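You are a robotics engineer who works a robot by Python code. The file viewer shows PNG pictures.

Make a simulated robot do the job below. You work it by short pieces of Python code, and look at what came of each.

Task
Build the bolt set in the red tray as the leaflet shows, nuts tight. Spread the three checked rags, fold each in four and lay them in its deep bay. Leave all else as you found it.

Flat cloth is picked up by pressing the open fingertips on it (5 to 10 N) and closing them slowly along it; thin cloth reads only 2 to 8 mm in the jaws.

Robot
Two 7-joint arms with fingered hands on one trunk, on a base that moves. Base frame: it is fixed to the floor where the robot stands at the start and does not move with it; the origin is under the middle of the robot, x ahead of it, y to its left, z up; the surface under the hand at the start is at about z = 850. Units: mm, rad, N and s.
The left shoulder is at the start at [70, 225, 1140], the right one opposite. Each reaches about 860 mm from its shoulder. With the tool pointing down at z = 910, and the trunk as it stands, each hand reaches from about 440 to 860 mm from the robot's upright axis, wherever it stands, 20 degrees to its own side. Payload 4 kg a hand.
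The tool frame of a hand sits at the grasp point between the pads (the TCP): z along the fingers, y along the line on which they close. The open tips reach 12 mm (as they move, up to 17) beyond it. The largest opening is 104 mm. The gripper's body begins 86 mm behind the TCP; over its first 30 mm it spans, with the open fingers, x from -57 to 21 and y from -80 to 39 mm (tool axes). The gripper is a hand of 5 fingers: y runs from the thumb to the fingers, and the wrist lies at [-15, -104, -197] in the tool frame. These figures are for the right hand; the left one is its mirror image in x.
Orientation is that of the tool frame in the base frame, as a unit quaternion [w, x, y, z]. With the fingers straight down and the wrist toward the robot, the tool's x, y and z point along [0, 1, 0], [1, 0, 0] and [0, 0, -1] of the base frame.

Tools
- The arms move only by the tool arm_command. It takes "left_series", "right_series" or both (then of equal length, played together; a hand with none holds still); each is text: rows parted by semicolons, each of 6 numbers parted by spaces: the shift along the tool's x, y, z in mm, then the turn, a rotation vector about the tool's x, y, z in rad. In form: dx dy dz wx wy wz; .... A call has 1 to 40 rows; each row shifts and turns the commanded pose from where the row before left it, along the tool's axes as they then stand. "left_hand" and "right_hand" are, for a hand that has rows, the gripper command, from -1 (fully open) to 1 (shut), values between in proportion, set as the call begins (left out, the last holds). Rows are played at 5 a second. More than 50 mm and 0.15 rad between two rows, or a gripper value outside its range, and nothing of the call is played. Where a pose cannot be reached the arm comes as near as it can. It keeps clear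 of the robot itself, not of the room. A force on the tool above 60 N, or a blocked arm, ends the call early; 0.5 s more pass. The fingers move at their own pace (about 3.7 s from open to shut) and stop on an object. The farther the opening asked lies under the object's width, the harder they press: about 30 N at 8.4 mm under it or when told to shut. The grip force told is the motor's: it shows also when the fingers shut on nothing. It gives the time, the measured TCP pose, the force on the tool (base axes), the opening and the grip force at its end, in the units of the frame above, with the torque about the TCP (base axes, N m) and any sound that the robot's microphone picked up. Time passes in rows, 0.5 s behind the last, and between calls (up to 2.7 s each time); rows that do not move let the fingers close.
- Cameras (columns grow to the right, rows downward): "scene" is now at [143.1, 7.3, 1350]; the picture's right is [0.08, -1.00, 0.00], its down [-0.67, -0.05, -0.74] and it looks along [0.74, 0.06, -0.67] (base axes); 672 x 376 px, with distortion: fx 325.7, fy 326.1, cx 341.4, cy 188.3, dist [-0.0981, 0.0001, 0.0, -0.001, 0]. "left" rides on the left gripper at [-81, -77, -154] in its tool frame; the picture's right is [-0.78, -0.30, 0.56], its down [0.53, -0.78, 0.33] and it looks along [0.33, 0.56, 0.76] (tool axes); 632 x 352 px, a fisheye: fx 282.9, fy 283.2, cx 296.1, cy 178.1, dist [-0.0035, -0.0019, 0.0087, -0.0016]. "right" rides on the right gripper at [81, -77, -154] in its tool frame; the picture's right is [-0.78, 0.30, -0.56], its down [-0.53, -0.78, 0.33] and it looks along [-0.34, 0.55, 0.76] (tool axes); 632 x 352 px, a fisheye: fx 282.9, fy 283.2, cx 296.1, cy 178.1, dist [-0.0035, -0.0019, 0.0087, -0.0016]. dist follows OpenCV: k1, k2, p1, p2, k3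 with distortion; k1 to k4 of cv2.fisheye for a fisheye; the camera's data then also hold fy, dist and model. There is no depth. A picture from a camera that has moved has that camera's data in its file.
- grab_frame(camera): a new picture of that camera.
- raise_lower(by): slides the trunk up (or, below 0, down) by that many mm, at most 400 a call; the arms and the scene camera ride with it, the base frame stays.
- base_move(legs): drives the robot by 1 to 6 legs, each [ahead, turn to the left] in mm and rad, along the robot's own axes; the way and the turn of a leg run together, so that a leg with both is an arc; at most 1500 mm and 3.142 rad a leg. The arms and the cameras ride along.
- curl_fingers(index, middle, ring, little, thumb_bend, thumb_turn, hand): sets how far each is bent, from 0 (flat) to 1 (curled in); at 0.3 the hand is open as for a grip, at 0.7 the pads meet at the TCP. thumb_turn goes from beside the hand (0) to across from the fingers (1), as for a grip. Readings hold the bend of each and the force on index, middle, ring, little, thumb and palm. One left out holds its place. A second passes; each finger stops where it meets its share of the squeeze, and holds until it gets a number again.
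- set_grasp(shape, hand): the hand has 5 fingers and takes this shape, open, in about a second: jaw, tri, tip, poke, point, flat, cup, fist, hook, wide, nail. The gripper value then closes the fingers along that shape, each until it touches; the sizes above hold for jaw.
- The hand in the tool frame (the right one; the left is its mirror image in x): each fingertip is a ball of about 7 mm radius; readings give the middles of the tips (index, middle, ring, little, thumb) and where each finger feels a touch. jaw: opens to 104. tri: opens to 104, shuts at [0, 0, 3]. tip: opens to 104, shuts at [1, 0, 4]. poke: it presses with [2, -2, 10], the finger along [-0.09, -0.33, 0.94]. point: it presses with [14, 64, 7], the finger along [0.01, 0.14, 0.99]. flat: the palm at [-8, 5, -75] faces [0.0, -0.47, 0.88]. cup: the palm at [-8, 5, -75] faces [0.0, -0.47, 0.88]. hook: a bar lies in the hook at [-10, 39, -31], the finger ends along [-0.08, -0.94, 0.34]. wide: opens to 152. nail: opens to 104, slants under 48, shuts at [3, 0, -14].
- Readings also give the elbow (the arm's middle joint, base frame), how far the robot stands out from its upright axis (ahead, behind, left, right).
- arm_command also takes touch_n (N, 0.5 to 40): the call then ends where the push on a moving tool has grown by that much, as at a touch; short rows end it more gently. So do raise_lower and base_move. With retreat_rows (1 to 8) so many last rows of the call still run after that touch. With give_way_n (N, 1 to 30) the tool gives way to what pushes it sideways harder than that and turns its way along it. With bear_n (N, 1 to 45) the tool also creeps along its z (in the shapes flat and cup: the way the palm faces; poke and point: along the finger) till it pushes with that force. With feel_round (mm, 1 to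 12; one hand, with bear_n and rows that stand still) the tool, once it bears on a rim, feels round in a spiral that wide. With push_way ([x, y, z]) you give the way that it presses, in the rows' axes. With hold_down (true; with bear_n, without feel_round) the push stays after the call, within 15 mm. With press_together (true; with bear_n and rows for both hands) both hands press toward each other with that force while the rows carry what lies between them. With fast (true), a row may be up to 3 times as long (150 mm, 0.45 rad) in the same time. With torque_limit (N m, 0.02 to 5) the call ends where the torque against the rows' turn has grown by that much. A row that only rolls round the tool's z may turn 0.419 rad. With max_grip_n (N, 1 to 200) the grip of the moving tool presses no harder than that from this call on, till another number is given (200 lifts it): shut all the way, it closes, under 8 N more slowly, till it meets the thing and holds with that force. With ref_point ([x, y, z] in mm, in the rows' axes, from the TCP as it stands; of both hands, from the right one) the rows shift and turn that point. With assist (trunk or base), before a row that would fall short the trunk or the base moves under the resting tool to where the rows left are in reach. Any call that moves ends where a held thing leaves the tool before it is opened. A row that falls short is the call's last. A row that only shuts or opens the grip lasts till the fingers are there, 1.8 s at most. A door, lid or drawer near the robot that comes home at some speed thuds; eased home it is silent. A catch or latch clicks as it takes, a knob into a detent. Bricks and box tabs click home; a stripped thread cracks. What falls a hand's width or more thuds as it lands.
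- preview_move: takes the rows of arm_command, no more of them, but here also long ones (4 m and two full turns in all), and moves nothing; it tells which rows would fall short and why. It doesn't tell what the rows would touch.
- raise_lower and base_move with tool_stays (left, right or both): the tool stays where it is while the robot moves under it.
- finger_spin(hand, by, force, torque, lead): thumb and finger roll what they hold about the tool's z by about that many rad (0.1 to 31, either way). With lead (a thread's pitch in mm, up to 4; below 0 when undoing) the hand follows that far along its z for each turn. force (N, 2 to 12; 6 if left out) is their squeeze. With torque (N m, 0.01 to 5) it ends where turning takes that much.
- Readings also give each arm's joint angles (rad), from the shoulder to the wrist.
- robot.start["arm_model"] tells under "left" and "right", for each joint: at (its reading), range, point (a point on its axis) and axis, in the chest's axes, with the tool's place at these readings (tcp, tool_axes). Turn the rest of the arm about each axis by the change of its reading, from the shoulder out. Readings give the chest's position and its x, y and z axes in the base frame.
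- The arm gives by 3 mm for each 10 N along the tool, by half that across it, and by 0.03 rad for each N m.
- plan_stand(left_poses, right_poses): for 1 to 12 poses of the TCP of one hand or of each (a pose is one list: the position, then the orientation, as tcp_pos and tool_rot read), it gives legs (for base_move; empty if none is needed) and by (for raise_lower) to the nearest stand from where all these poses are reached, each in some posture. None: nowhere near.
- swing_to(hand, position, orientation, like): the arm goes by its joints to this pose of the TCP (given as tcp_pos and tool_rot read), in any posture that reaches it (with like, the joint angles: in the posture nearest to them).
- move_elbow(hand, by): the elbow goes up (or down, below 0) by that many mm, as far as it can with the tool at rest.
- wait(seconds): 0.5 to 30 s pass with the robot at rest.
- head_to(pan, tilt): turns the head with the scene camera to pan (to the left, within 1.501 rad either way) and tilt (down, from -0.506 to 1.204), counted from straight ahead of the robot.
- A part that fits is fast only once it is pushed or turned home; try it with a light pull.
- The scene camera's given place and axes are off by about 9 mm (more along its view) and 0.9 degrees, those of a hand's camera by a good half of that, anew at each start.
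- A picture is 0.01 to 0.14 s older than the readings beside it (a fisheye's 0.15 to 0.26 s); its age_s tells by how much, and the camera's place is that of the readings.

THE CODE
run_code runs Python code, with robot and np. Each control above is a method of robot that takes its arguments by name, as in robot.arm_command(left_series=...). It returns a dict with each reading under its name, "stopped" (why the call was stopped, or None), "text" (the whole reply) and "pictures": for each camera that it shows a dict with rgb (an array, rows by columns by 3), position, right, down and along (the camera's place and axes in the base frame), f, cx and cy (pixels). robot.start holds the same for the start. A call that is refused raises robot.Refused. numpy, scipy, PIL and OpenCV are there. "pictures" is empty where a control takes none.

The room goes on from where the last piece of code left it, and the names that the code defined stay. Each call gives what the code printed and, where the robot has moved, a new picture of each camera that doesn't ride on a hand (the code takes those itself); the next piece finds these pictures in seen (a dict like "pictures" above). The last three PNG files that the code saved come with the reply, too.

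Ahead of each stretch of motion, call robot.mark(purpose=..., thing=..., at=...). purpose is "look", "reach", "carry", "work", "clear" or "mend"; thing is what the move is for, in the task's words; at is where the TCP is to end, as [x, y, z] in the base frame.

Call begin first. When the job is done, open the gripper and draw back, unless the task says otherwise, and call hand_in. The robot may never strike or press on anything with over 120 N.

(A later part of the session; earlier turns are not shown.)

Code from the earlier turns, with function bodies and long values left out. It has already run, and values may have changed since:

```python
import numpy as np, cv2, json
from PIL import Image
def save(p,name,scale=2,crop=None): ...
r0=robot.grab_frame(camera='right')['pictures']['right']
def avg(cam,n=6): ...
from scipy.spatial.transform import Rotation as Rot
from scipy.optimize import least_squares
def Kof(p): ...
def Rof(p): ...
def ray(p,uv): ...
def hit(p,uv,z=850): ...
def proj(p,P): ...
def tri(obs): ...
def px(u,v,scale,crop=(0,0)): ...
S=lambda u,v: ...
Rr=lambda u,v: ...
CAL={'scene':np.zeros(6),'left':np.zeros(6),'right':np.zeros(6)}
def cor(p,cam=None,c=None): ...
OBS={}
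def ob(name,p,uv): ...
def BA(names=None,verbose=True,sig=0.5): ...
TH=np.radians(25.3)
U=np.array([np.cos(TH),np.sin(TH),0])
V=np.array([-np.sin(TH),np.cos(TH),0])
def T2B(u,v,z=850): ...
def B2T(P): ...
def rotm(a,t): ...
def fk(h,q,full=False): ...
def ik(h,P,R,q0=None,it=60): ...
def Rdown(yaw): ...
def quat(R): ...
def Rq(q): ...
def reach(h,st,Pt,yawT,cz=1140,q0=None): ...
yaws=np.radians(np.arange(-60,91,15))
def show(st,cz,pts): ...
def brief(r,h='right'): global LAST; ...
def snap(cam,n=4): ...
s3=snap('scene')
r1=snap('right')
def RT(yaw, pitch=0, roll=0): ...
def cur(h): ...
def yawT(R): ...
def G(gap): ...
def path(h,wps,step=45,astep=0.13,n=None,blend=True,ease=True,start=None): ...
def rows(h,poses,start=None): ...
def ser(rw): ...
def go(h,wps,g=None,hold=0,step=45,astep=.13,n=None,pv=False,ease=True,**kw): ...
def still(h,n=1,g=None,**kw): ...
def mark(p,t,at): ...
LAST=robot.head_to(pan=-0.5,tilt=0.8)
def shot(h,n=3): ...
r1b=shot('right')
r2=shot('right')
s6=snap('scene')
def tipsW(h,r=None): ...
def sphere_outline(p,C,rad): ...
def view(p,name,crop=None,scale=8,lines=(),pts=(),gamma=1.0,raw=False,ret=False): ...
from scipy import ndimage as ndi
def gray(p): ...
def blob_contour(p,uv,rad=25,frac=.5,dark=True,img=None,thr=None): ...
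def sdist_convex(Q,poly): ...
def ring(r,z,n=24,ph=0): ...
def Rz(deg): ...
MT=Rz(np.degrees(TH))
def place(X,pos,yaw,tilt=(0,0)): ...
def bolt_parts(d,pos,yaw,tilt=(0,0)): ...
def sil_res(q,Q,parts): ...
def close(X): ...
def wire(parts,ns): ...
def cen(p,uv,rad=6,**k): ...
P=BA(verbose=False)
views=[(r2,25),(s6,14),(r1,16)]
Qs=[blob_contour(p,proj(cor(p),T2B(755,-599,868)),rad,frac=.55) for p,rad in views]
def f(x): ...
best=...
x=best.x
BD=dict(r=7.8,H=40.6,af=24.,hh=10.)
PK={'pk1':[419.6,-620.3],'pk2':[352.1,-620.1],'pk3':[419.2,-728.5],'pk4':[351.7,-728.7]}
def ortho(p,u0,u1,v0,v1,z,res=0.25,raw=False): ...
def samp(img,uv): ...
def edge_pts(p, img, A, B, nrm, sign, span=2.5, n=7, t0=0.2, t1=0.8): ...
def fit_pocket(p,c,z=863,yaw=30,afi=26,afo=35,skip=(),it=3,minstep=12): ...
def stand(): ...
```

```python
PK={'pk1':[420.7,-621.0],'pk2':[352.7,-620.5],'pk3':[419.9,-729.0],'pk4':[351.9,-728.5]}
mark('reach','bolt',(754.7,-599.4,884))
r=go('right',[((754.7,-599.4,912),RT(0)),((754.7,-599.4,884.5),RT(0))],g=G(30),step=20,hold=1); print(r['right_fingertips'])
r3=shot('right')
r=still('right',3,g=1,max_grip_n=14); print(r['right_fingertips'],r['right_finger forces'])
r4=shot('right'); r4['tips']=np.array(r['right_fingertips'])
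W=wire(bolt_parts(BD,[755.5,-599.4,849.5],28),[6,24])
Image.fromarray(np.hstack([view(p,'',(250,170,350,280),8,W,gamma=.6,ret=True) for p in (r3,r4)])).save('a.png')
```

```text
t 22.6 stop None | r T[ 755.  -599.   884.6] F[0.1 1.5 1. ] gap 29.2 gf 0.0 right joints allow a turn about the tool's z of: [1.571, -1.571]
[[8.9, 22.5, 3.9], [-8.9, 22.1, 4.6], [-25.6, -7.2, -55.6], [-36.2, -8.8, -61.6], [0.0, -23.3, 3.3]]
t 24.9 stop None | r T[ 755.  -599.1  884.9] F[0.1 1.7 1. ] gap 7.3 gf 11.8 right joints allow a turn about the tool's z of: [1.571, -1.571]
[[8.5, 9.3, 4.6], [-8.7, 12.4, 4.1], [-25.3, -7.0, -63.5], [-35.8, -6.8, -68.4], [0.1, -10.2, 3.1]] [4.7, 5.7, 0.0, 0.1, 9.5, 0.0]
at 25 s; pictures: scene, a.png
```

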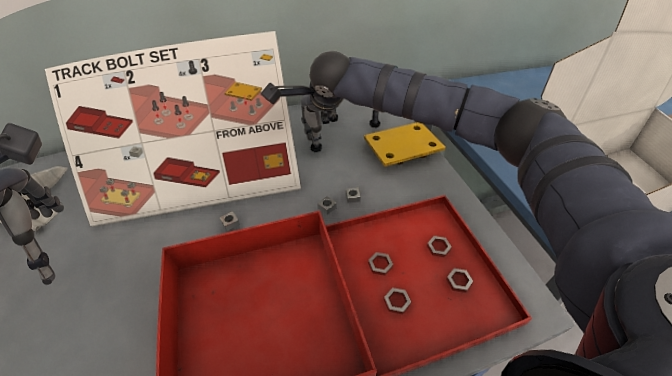

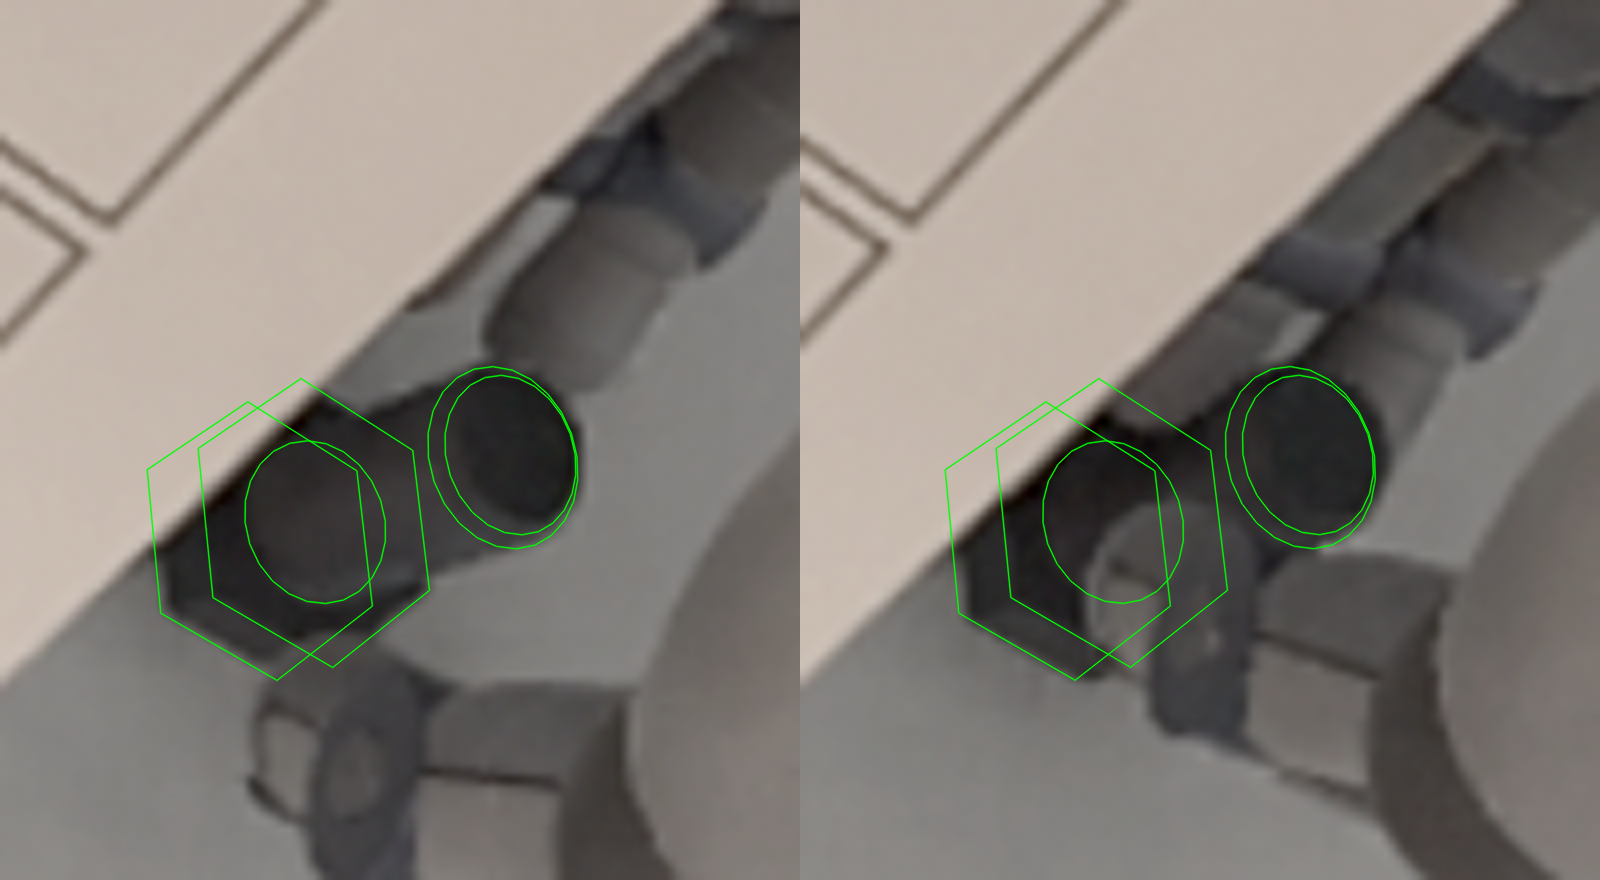

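```python
mark('carry','bolt',(351.9,-728.5,889))
r=brief(robot.raise_lower(by=150)); print(r['right_fingertips'],r['chest position'])
r5=shot('right'); s7=snap('scene')
go('right',[((420,-715,985),RT(25)),((350.5,-728.5,945),RT(31.5))],pv=True)
view(r5,'a.png',None,3,gamma=.7)
```

```text
t 27.2 stop None | r T[ 754.5 -599.1 1033.8] F[-0.1  3.  -0.2] gap 8.0 gf 14.3
[[8.6, 9.3, 3.3], [-8.7, 12.4, 4.1], [-25.2, -3.8, -65.4], [-37.4, -7.0, -71.1], [0.4, -9.6, 2.8]] [228.2, -408.7, 1292.5]
right hand would fall short: row 9, 10, 11 (row 9: joint 4 at its end (1 is at the shoulder); short by 6.0 mm and 0.0 rad; the last pose is in reach with the trunk moved by 50.0 mm; with assist the robot looks for a place from which the rows are in reach)
right fingertips at the last pose, as now bent (base frame): [[628.0, -498.0, 942.0], [643.0, -504.0, 941.0], [648.0, -526.0, 1011.0], [657.0, -535.0, 1017.0], [624.0, -518.0, 942.0]]
at 27 s; pictures: scene, a.png
```

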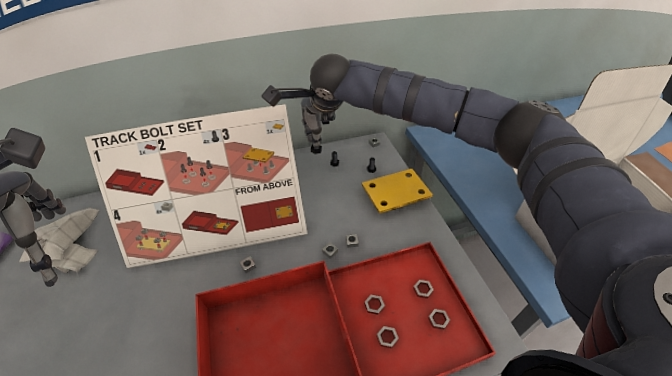

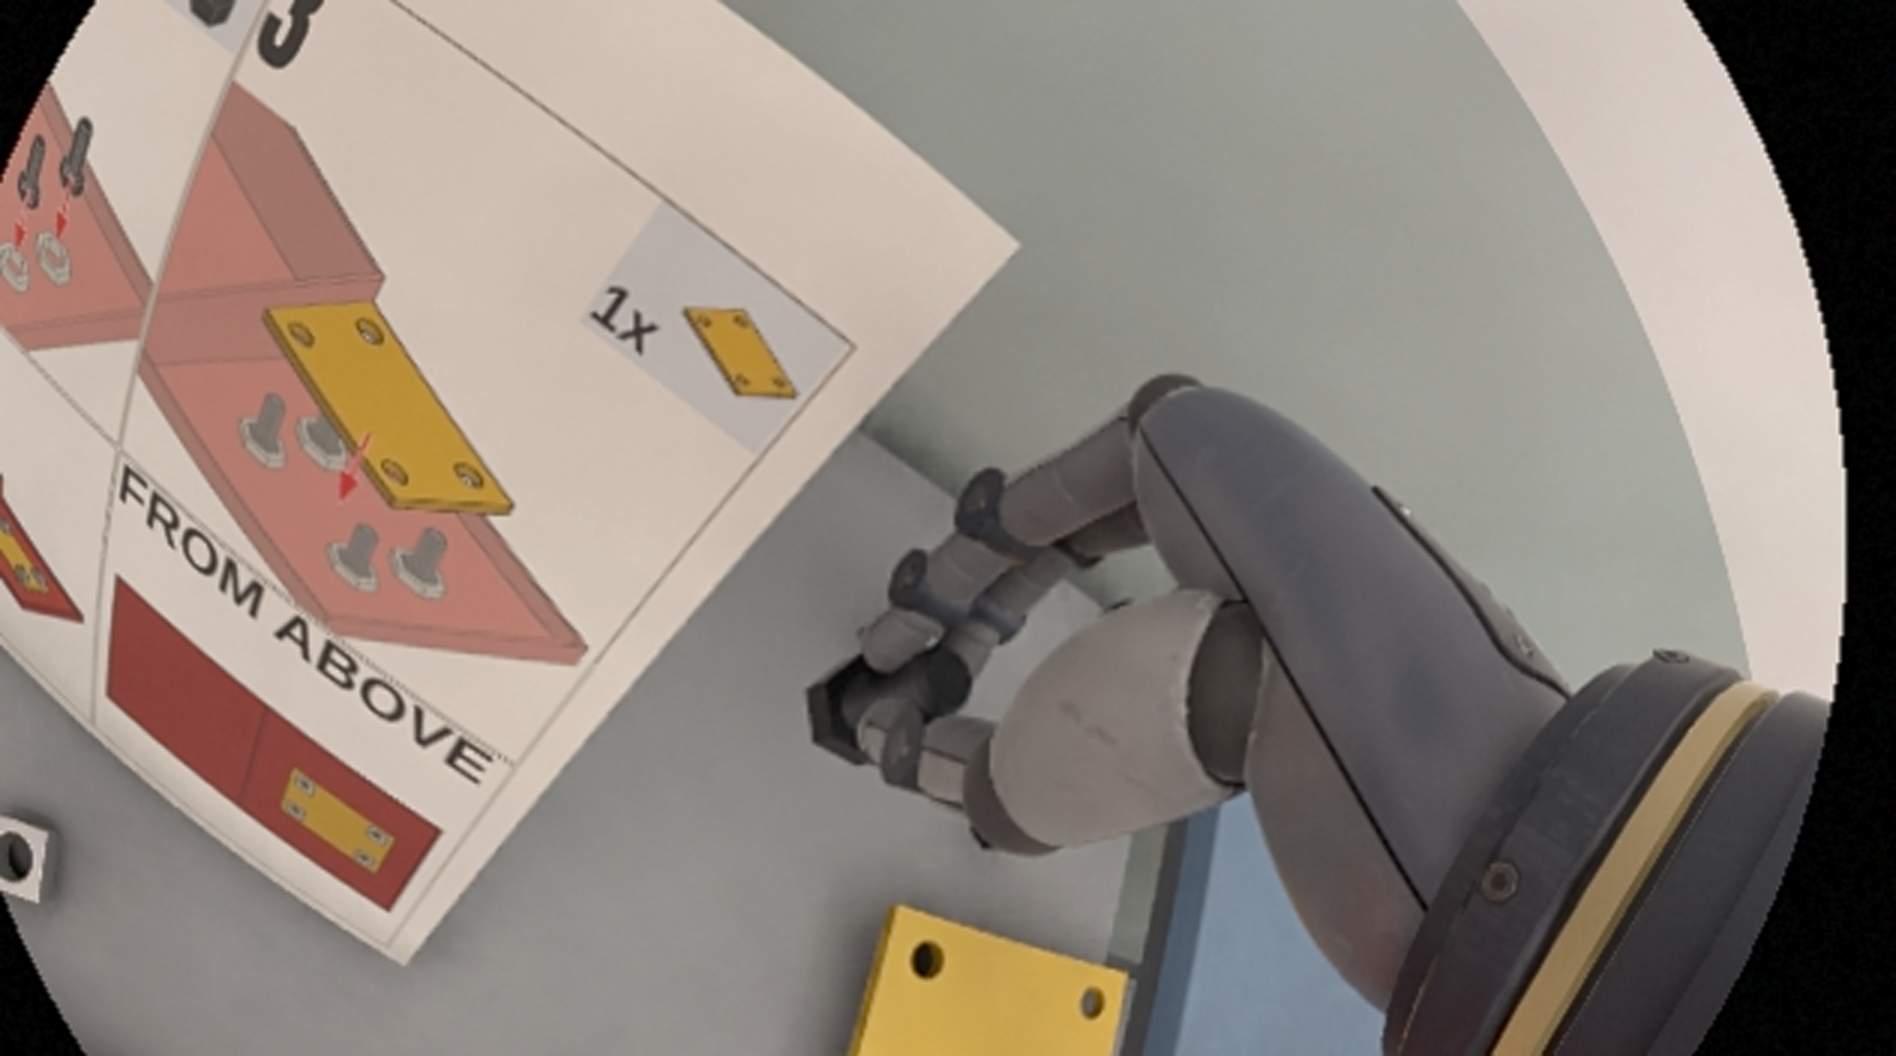

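```python
def pvok(h,wps,**k):
    t=robot.preview_move(**{h+'_series':ser(rows(h,path(h,wps,**k)))})['text']
    if 'every row is in reach' not in t: print(t.split('\n')[0]); return False
    return True
w=[((480,-712,975),RT(26)),((418.5,-729,940),RT(31.5))]
if pvok('right',w):
    mark('carry','bolt',(419.9,-729,889))
    r=go('right',w,hold=2); print(r['right_fingertips'],r['right_joint angles'],r['chest position'])
    r6=shot('right'); view(r6,'a.png',None,3,gamma=.7)
```

```text
t 29.9 stop None | r T[ 418.6 -730.1  940.5] F[ 0.7  2.  -0.3] gap 8.3 gf 13.7 right joints allow a turn about the tool's z of: [0.524, 0.0]
[[8.2, 9.1, 2.4], [-9.6, 11.7, 2.6], [-25.2, -3.8, -65.4], [-37.4, -7.0, -71.1], [0.9, -9.2, 3.0]] [0.813, 1.744, -1.56, 2.384, 0.457, -0.475, 0.922] [228.0, -409.0, 1289.7]
at 30 s; pictures: scene, a.png
```

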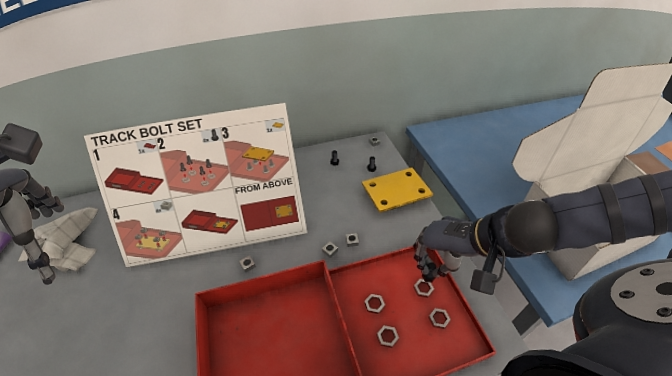

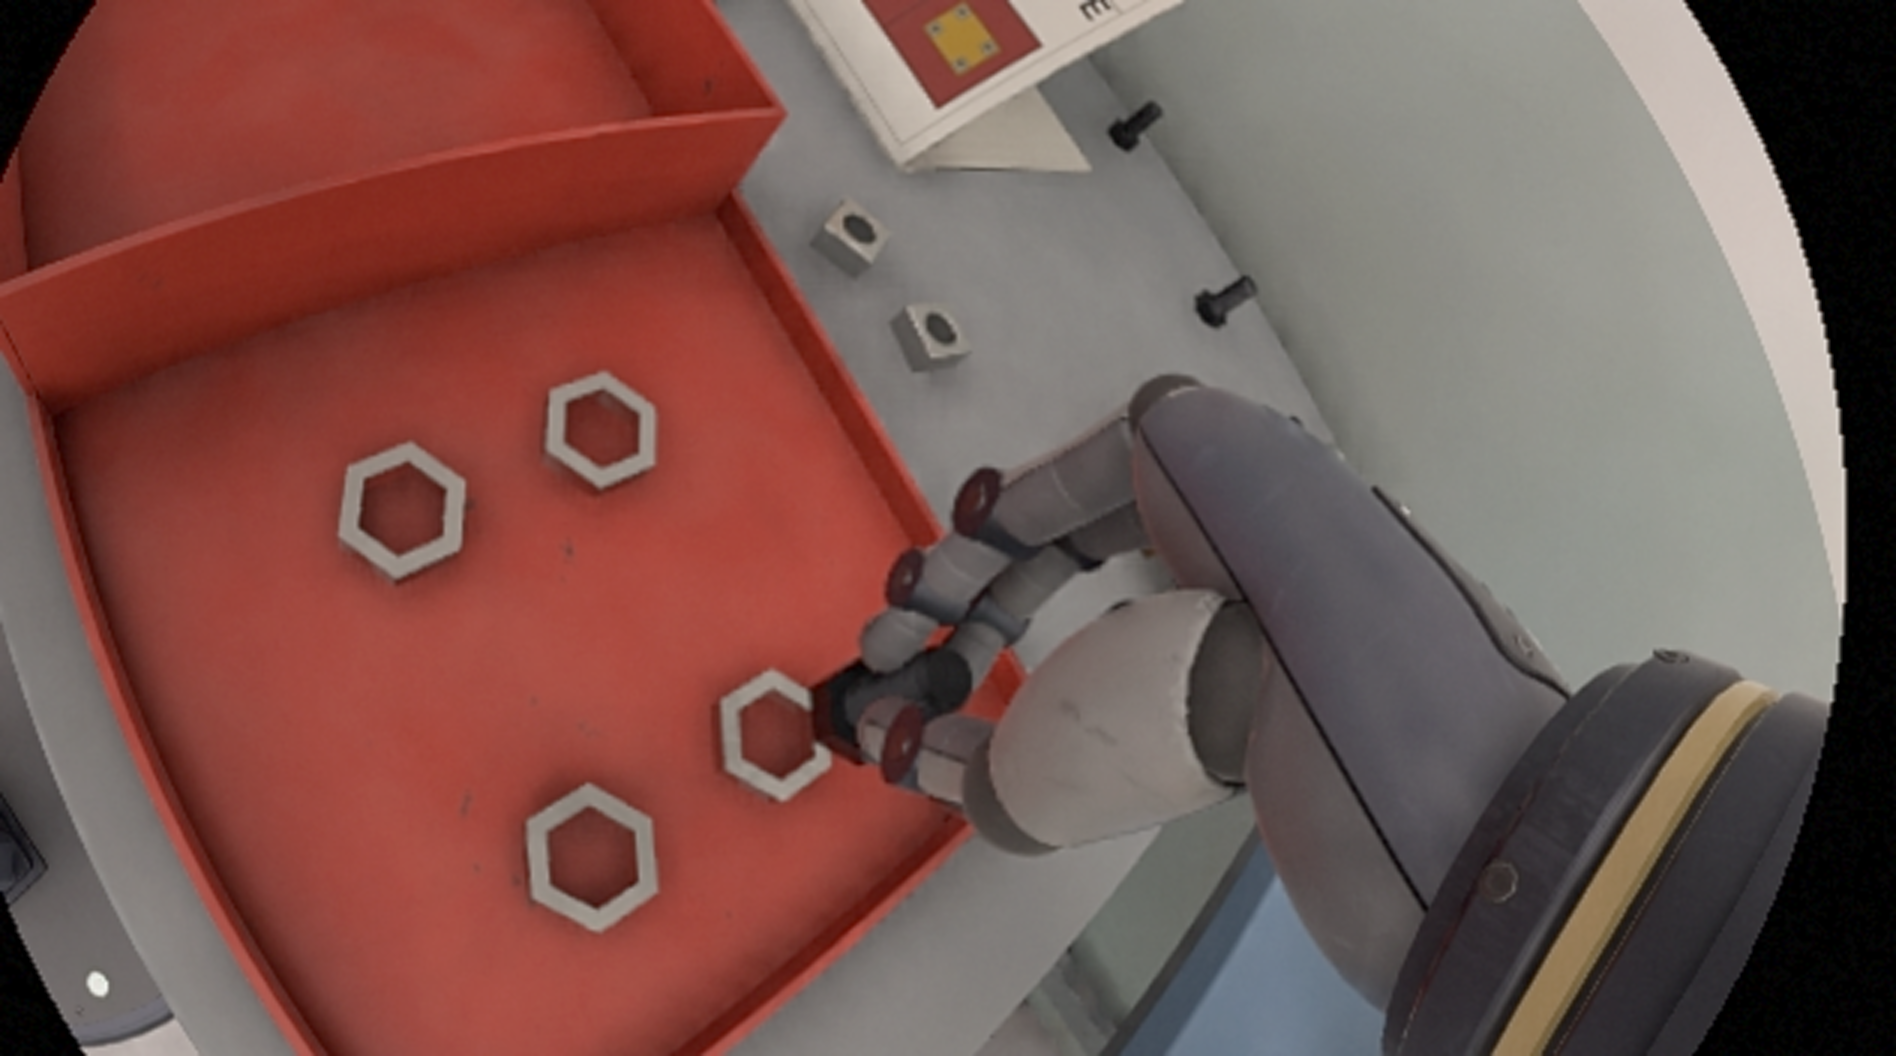

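```python
np.set_printoptions(precision=2)
s8=snap('scene')
def addpk(p,keys,skips={}):
    for k in keys:
        x,e,n=fit_pocket(p,PK[k],yaw=0,skip=skips.get(k,())); print(k,x,e,n)
        ob(k+'c',p,proj(cor(p),T2B(x[0],x[1],863)))
for p in (s3,s6,s7): addpk(p,PK)
addpk(r1,['pk1'])
addpk(r6,PK,{'pk3':(5,0)})
ob('leaf BR',r6,S(903,167)); ob('tray FR top',r6,S(785,109)); ob('nutB',r6,S(859,228)); ob('nutC',r6,S(940,326))
ob('leaf BR',r5,S(404,966)); ob('leaf TR',r5,S(1021,244)); ob('pl1',r5,S(927,959)); ob('pl2',r5,S(1092,1002))
for k in ('pk1','pk2','pk3','pk4'): OBS.pop(k,None)
P=BA(verbose=False); print({k:(v[:3]*1000,v[3:]) for k,v in CAL.items()})
for k in ('pk1c','pk2c','pk3c','pk4c','bBtop','nutB','nutC','pl1','leaf BR'): print(k,B2T(P[k]),[round(float(np.linalg.norm(proj(cor(p),P[k])-uv)),1) for p,uv in OBS[k]])
tp,tR=r6['tcp']; bp=B2T(tp+tR@[-1.7,2.5,35]); print(bp,yawT(tR))
view(r6,'a.png',(225,195,340,280),12,wire(bolt_parts(BD,bp,yawT(tR)+28),[6,24]),gamma=.5)
```

```text
pk1 [ 421.21 -620.94   -0.42   24.86   35.43] 0.21 84
pk2 [ 353.18 -620.5    -0.2    24.89   35.4 ] 0.16 84
pk3 [ 420.46 -729.13    0.2    25.16   35.62] 0.25 84
pk4 [ 352.29 -728.65   -0.57   25.05   35.5 ] 0.21 84
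pk1 [ 421.21 -621.03   -0.7    24.81   35.35] 0.25 84
pk2 [ 353.08 -620.5    -0.4    24.68   35.38] 0.16 84
pk3 [ 420.32 -729.19   -0.7    25.11   35.25] 0.26 84
pk4 [ 352.19 -728.54   -0.25   24.75   35.43] 0.2 84
pk1 [ 420.99 -620.48   -0.32   25.03   35.42] 0.26 84
pk2 [ 353.05 -620.14   -0.63   24.96   35.15] 0.21 84
pk3 [ 420.14 -728.5    -0.11   24.4    35.  ] 0.21 84
pk4 [ 352.08 -728.     -0.81   24.66   35.07] 0.23 84
pk1 [ 420.21 -621.08   -0.82   24.79   35.49] 0.12 84
pk1 [ 420.2  -622.04   -0.42   24.72   35.2 ] 0.12 84
pk2 [ 352.24 -621.44   -0.45   24.75   35.28] 0.11 84
pk3 [ 419.47 -730.1    -0.62   24.83   35.58] 0.12 56
pk4 [ 351.21 -729.55   -0.13   24.99   35.44] 0.09 84
{'scene': (array([ 4.87, -0.49, 16.28]), array([-4.67, 12.71, 15.01])), 'left': (array([-1.15,  1.31, -6.48]), array([-2.82, -0.47, -7.52])), 'right': (array([ 5.71, -3.07,  4.88]), array([-7.  ,  0.8 , -1.48]))}
pk1c [ 421.54 -621.61  862.49] [0.2, 0.2, 0.3, 0.3, 0.2]
pk2c [ 353.46 -621.19  862.37] [0.2, 0.1, 0.2, 0.2]
pk3c [ 421.25 -730.27  861.84] [0.2, 0.1, 0.4, 0.1]
pk4c [ 352.62 -729.69  862.21] [0.2, 0.2, 0.4, 0.3]
bBtop [ 756.25 -599.79  888.52] [0.3, 0.4, 1.3]
nutB [ 574.5  -574.53  862.41] [0.3, 0.6, 0.1, 0.2, 0.3]
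nutC [ 583.64 -629.82  863.38] [0.2, 0.6, 0.5, 0.3, 0.2, 0.3]
pl1 [ 723.1  -734.78  872.72] [0.3, 0.2, 0.0, 0.2, 0.6, 0.2, 0.1, 0.0]
leaf BR [ 638.38 -537.09  854.56] [0.9, 1.3, 0.5, 0.9, 0.4, 0.3, 0.4, 1.7, 0.2]
[ 421.65 -730.39  905.5 ] 31.345316433062123
at 30 s; pictures: a.png
```

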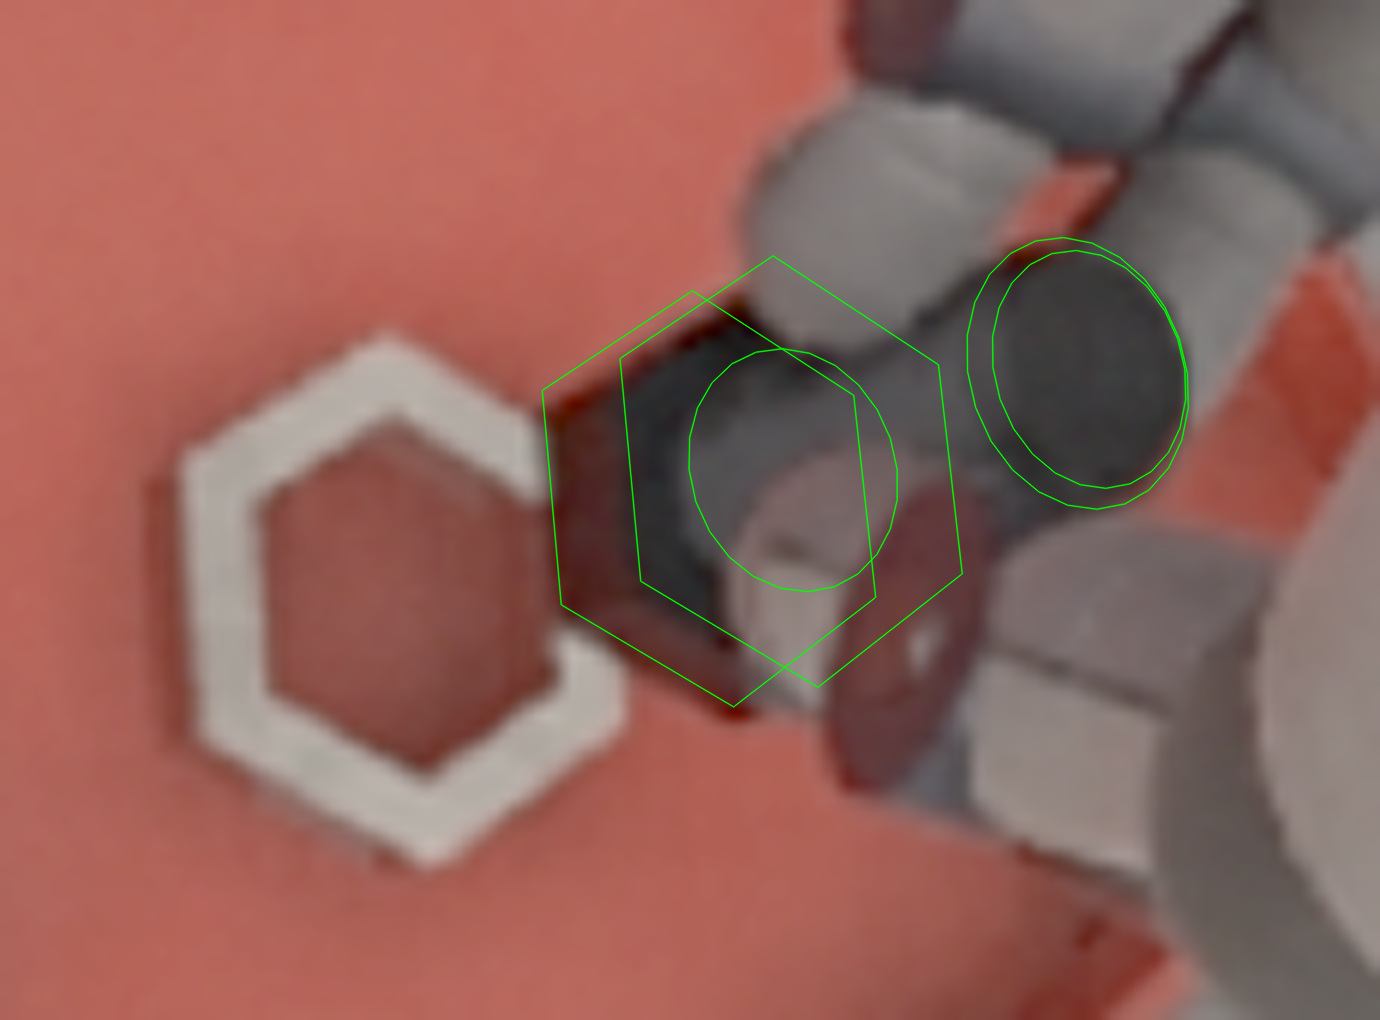

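```python
def fit_held(p,off,yrel,name='a.png',verbose=True):
    # off: bolt foot in the tool frame; yrel: hex yaw relative to tool yaw
    tp,tR=p['tcp']; q=cor(p); img=p['rgb'].astype(float)@[.5,.35,.15]
    x=np.r_[B2T(tp+tR@np.array(off)),yawT(tR)+yrel]; z=x[2]; y=x[[0,1,3]].copy()
    for it in range(3):
        E=[]
        for k in range(6):
            H=place(ring(24/np.sqrt(3),0,6),[y[0],y[1],z],y[2]); C=H.mean(0)
            A,B=H[k],H[(k+1)%6]; nr=(A+B)/2-C; nr/=np.linalg.norm(nr)
            nt=tR.T@nr; ang=np.degrees(np.arctan2(nt[1],nt[0]))
            if not -100<ang<62: continue
            dz=0 if nr@(q['position']-(A+B)/2)>0 else 10
            for uv,st in edge_pts(p,img,A+[0,0,dz],B+[0,0,dz],nr,1,span=2,n=9,t0=.15,t1=.85):
                X=hit(q,uv,z+dz); xt=tR.T@(X-C); a2=np.degrees(np.arctan2(xt[1],xt[0]))
                if st>15 and -98<a2<50: E.append((k,B2T(X)[:2]))
        f=lambda y:np.array([(X-y[:2])@[np.cos(np.radians(y[2]+30+60*k)),np.sin(np.radians(y[2]+30+60*k))]-12 for k,X in E])
        o=least_squares(f,y,loss='soft_l1',f_scale=.2); y=o.x
    off2=tR.T@(T2B(y[0],y[1],z)-tp); yrel2=y[2]-yawT(tR)
    if verbose: print('held',y,'off',off2,'yrel %.1f'%yrel2,'rms %.2f'%np.sqrt(np.mean(o.fun**2)),len(E),len(set(k for k,_ in E)))
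    if name: view(p,name,(235,195,340,275),11,wire(bolt_parts(BD,[y[0],y[1],z],y[2]),[6,24]),gamma=.5)
    return off2,yrel2
off,yrel=fit_held(r5,[-1.7,2.5,35],28,None)
off,yrel=fit_held(r6,[-1.7,2.5,35],28)
x,e,n=fit_pocket(r6,PK['pk3'],z=862.3,yaw=0,skip=(5,0)); print(x,e)
def tcp_for(pos,off,R): return B2T(T2B(*pos)-R@np.array(off))
R=RT(59.55-yrel); tgt=tcp_for([x[0],x[1],866.5],off,R); print(tgt,yawT(R))
r=go('right',[(tgt+[0,0,12],R),(tgt,R)],step=20,hold=2)
r7=shot('right'); off,yrel=fit_held(r7,off,yrel)
```

```text
held [ 755.38 -600.8    28.65] off [-1.89  0.91 35.  ] yrel 28.9 rms 0.31 23 3
held [ 420.41 -731.48   58.81] off [-1.99  0.88 35.  ] yrel 27.5 rms 0.17 20 3
[ 420.92 -730.25   -0.56   24.92   35.71] 0.12
[ 419.12 -729.03  901.5 ] 32.08691104613481
t 31.0 stop None | r T[ 419.58 -728.82  901.1 ] F[-0.4  1.3  0.6] gap 8.3 gf 14.1 right joints allow a turn about the tool's z of: [2.094, 0.0]
held [ 418.91 -729.45   57.04] off [-0.16 -0.84 35.01] yrel 24.9 rms 0.47 23 3
at 31 s; pictures: scene, a.png
```

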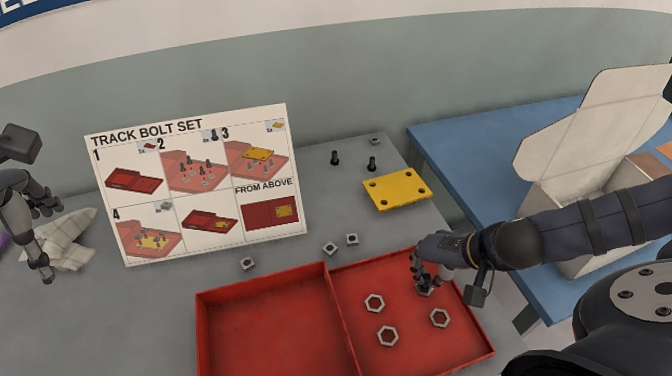

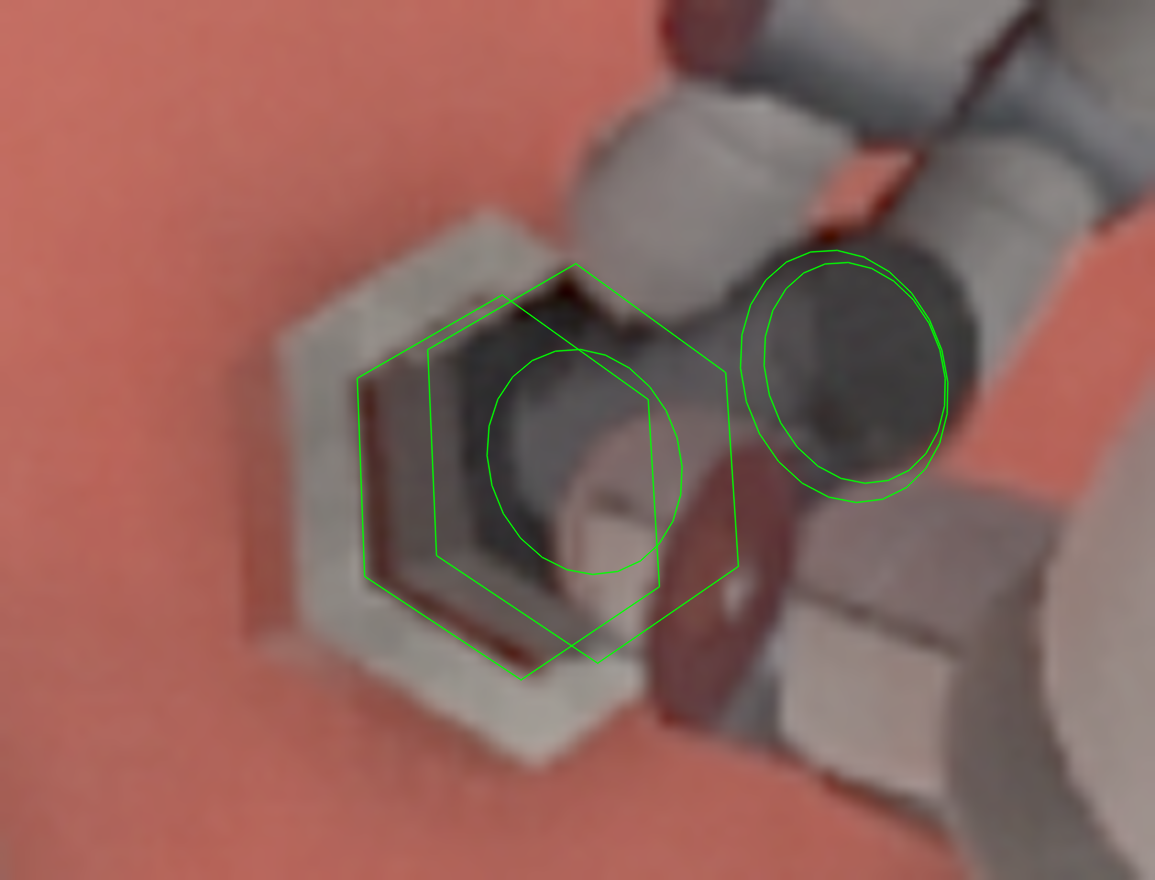

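```python
off,yrel=np.array([-1.95,.9,35]),28.0
x,e,n=fit_pocket(r7,PK['pk3'],z=862.3,yaw=0,skip=(4,5,0)); print(x,e,n)
tp,tR=cur('right'); print(B2T(tp+tR@off),yawT(tR)+yrel)
tgt=tcp_for([x[0],x[1],864],off,R); print(tgt)
r=go('right',[(tgt,R),(tgt-[0,0,14],R)],step=3,ease=False,touch_n=6)
r8=shot('right'); view(r8,'a.png',(235,195,340,275),11,gamma=.5)
```

```text
[ 421.78 -730.15   -1.24   25.48   36.16] 0.39 41
[ 421.33 -730.04  866.1 ] 60.179559781139034
[ 419.98 -728.97  899.  ]
t 32.9 stop stopped in row 6 (right hand): the force on the tool changed by as much as was asked; the commanded pose now lies on the row's line, as far along as the tool got | r T[ 419.94 -728.99  889.9 ] F[-0.4  1.8  1.9] gap 9.0 gf 14.1 right joints allow a turn about the tool's z of: [2.094, 0.0] stopped in row 6 (right hand): the force on the tool changed by as much as was asked; the commanded pose now lies on the row's line, as far along as the tool got
at 33 s; pictures: scene, a.png
```

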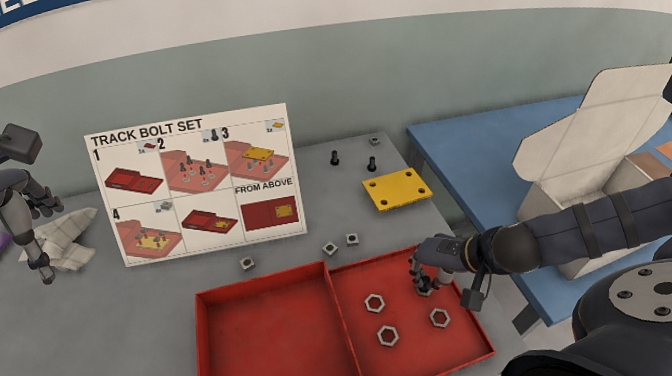

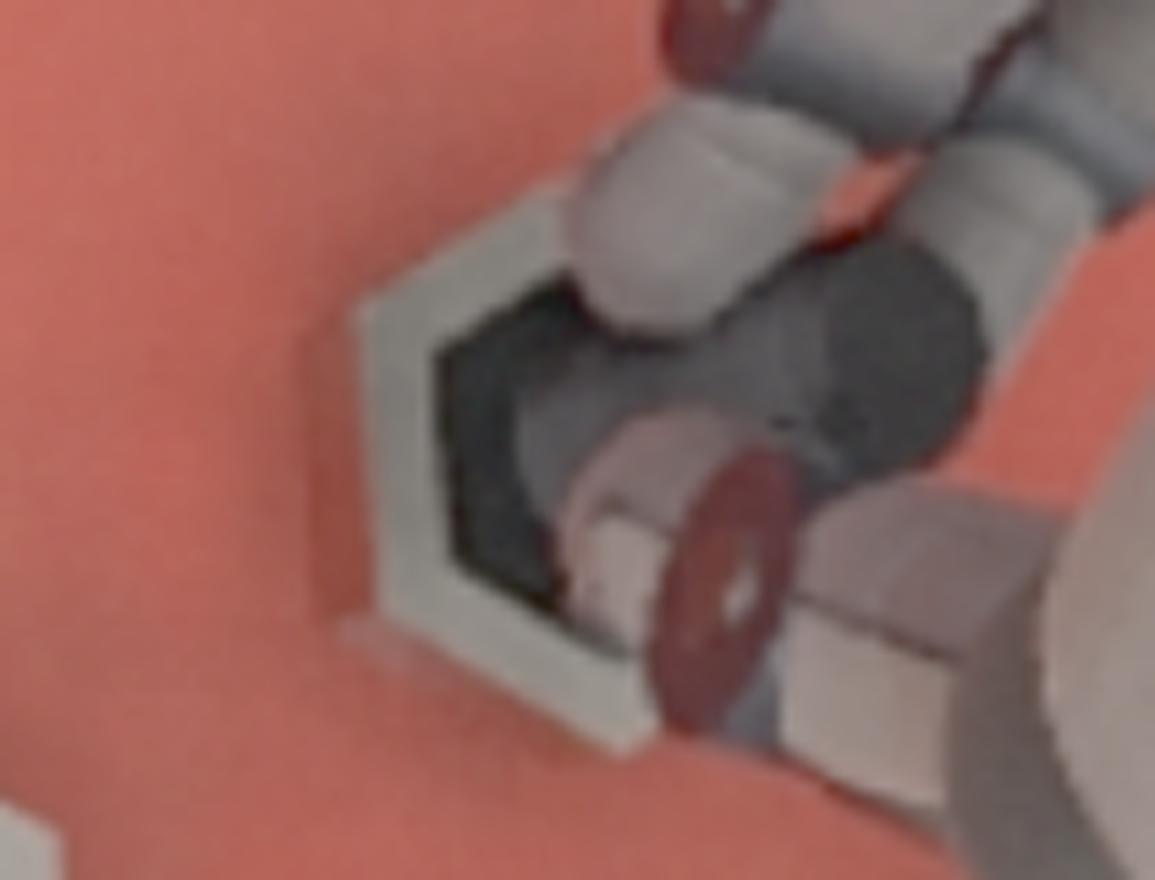

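```python
def brief(r,h='right'):
    global LAST
    LAST=r
    hs=['left','right'] if h=='both' else [h]
    s='t %.1f'%(r['time'])
    for h in hs:
        s+=' | %s T%s y%.1f F%s gap %.1f gf %.1f'%(h[0],np.round(B2T(r[h+'_tcp_pos']),1),yawT(Rq(r[h+'_tool_rot'])),np.array(r[h+'_force']),r[h+'_finger_gap'],r[h+'_grasp_force'])
    known=('time','left_','right_','trunk travel','robot x','stands out','chest ','head pan')
    ex=[l for l in r['text'].split('\n') if not l.startswith(known)]
    print(s,*ex)
    return r
mark('work','bolt',(420,-729,889))
r=still('right',3,bear_n=8)
def fit_bolt(views,guess,z=850):
    Qs=[blob_contour(p,proj(cor(p),T2B(guess[0],guess[1],z+14)),rad,frac=.5) for p,rad in views]
    outs=[]
    for sel in [list(range(len(views)))]+([[i] for i in range(len(views))] if len(views)>1 else []):
        f=lambda x:np.concatenate([sil_res(cor(views[i][0]),Qs[i],bolt_parts(BD,[x[0],x[1],z],x[2])) for i in sel])
        o=min((least_squares(f,[guess[0],guess[1],y],loss='soft_l1',f_scale=.5) for y in (0,20,40)),key=lambda o:o.cost)
        o.x[2]%=60; outs.append(o.x); print(sel,o.x,'rms %.2f'%np.sqrt(np.mean(o.fun**2)))
    return outs[0]
bA=fit_bolt([(s6,12),(s8,12),(r6,16),(r0,14)],(798,-762))
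bC=fit_bolt([(s8,12),(r6,16),(r0,14)],(858,-673))
```

```text
t 33.8 | r T[ 419.8 -728.8  889.4] y32.1 F[-0.8  0.7  6.9] gap 8.7 gf 13.8 right joints allow a turn about the tool's z of: [2.094, 0.0]
[0, 1, 2, 3] [ 800.72 -764.11   27.29] rms 6.18
[0] [ 802.46 -764.13   57.68] rms 0.21
[1] [ 802.88 -764.28   58.95] rms 0.16
[2] [ 759.58 -763.44   22.46] rms 7.27
[3] [ 801.97 -763.79   56.35] rms 0.18
[0, 1, 2] [ 861.09 -672.96   27.54] rms 0.34
[0] [ 861.67 -672.19   30.32] rms 0.16
[1] [ 859.07 -673.59   36.86] rms 0.27
[2] [ 860.13 -671.99   29.2 ] rms 0.24
at 34 s; pictures: scene
```

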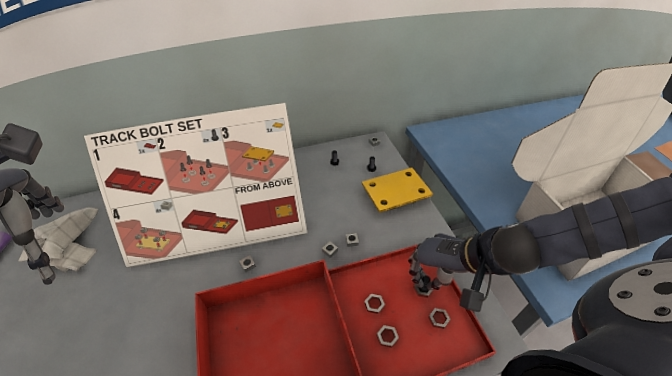

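```python
mark('clear','bolt',(420,-729,930))
r=still('right',2,g=G(32))
w=[((420,-729,925),None),((470,-722,975),RT(28)),((852,-674,1050),RT(12))]
if pvok('right',w):
    mark('reach','bolt',(859.5,-672.3,884))
    r=go('right',w)
    r9=shot('right')
    r=brief(robot.raise_lower(by=-105))
    r10=shot('right'); view(r9,'a.png',None,3,gamma=.7); view(r10,'b.png',None,3,gamma=.7)
```

```text
t 36.3 | r T[ 419.9 -728.9  889.6] y32.2 F[-0.6  2.   1.3] gap 32.1 gf 0.1 right joints allow a turn about the tool's z of: [2.094, -0.175]
t 39.5 | r T[ 851.5 -673.7 1048.9] y12.2 F[-1.4  1.6  0.8] gap 32.1 gf 0.0 right joints allow a turn about the tool's z of: [1.047, -0.349]
t 41.3 | r T[ 851.8 -673.4  944.6] y12.2 F[-0.1  1.8  0.3] gap 32.1 gf 0.1
at 41 s; pictures: scene, a.png, b.png
```

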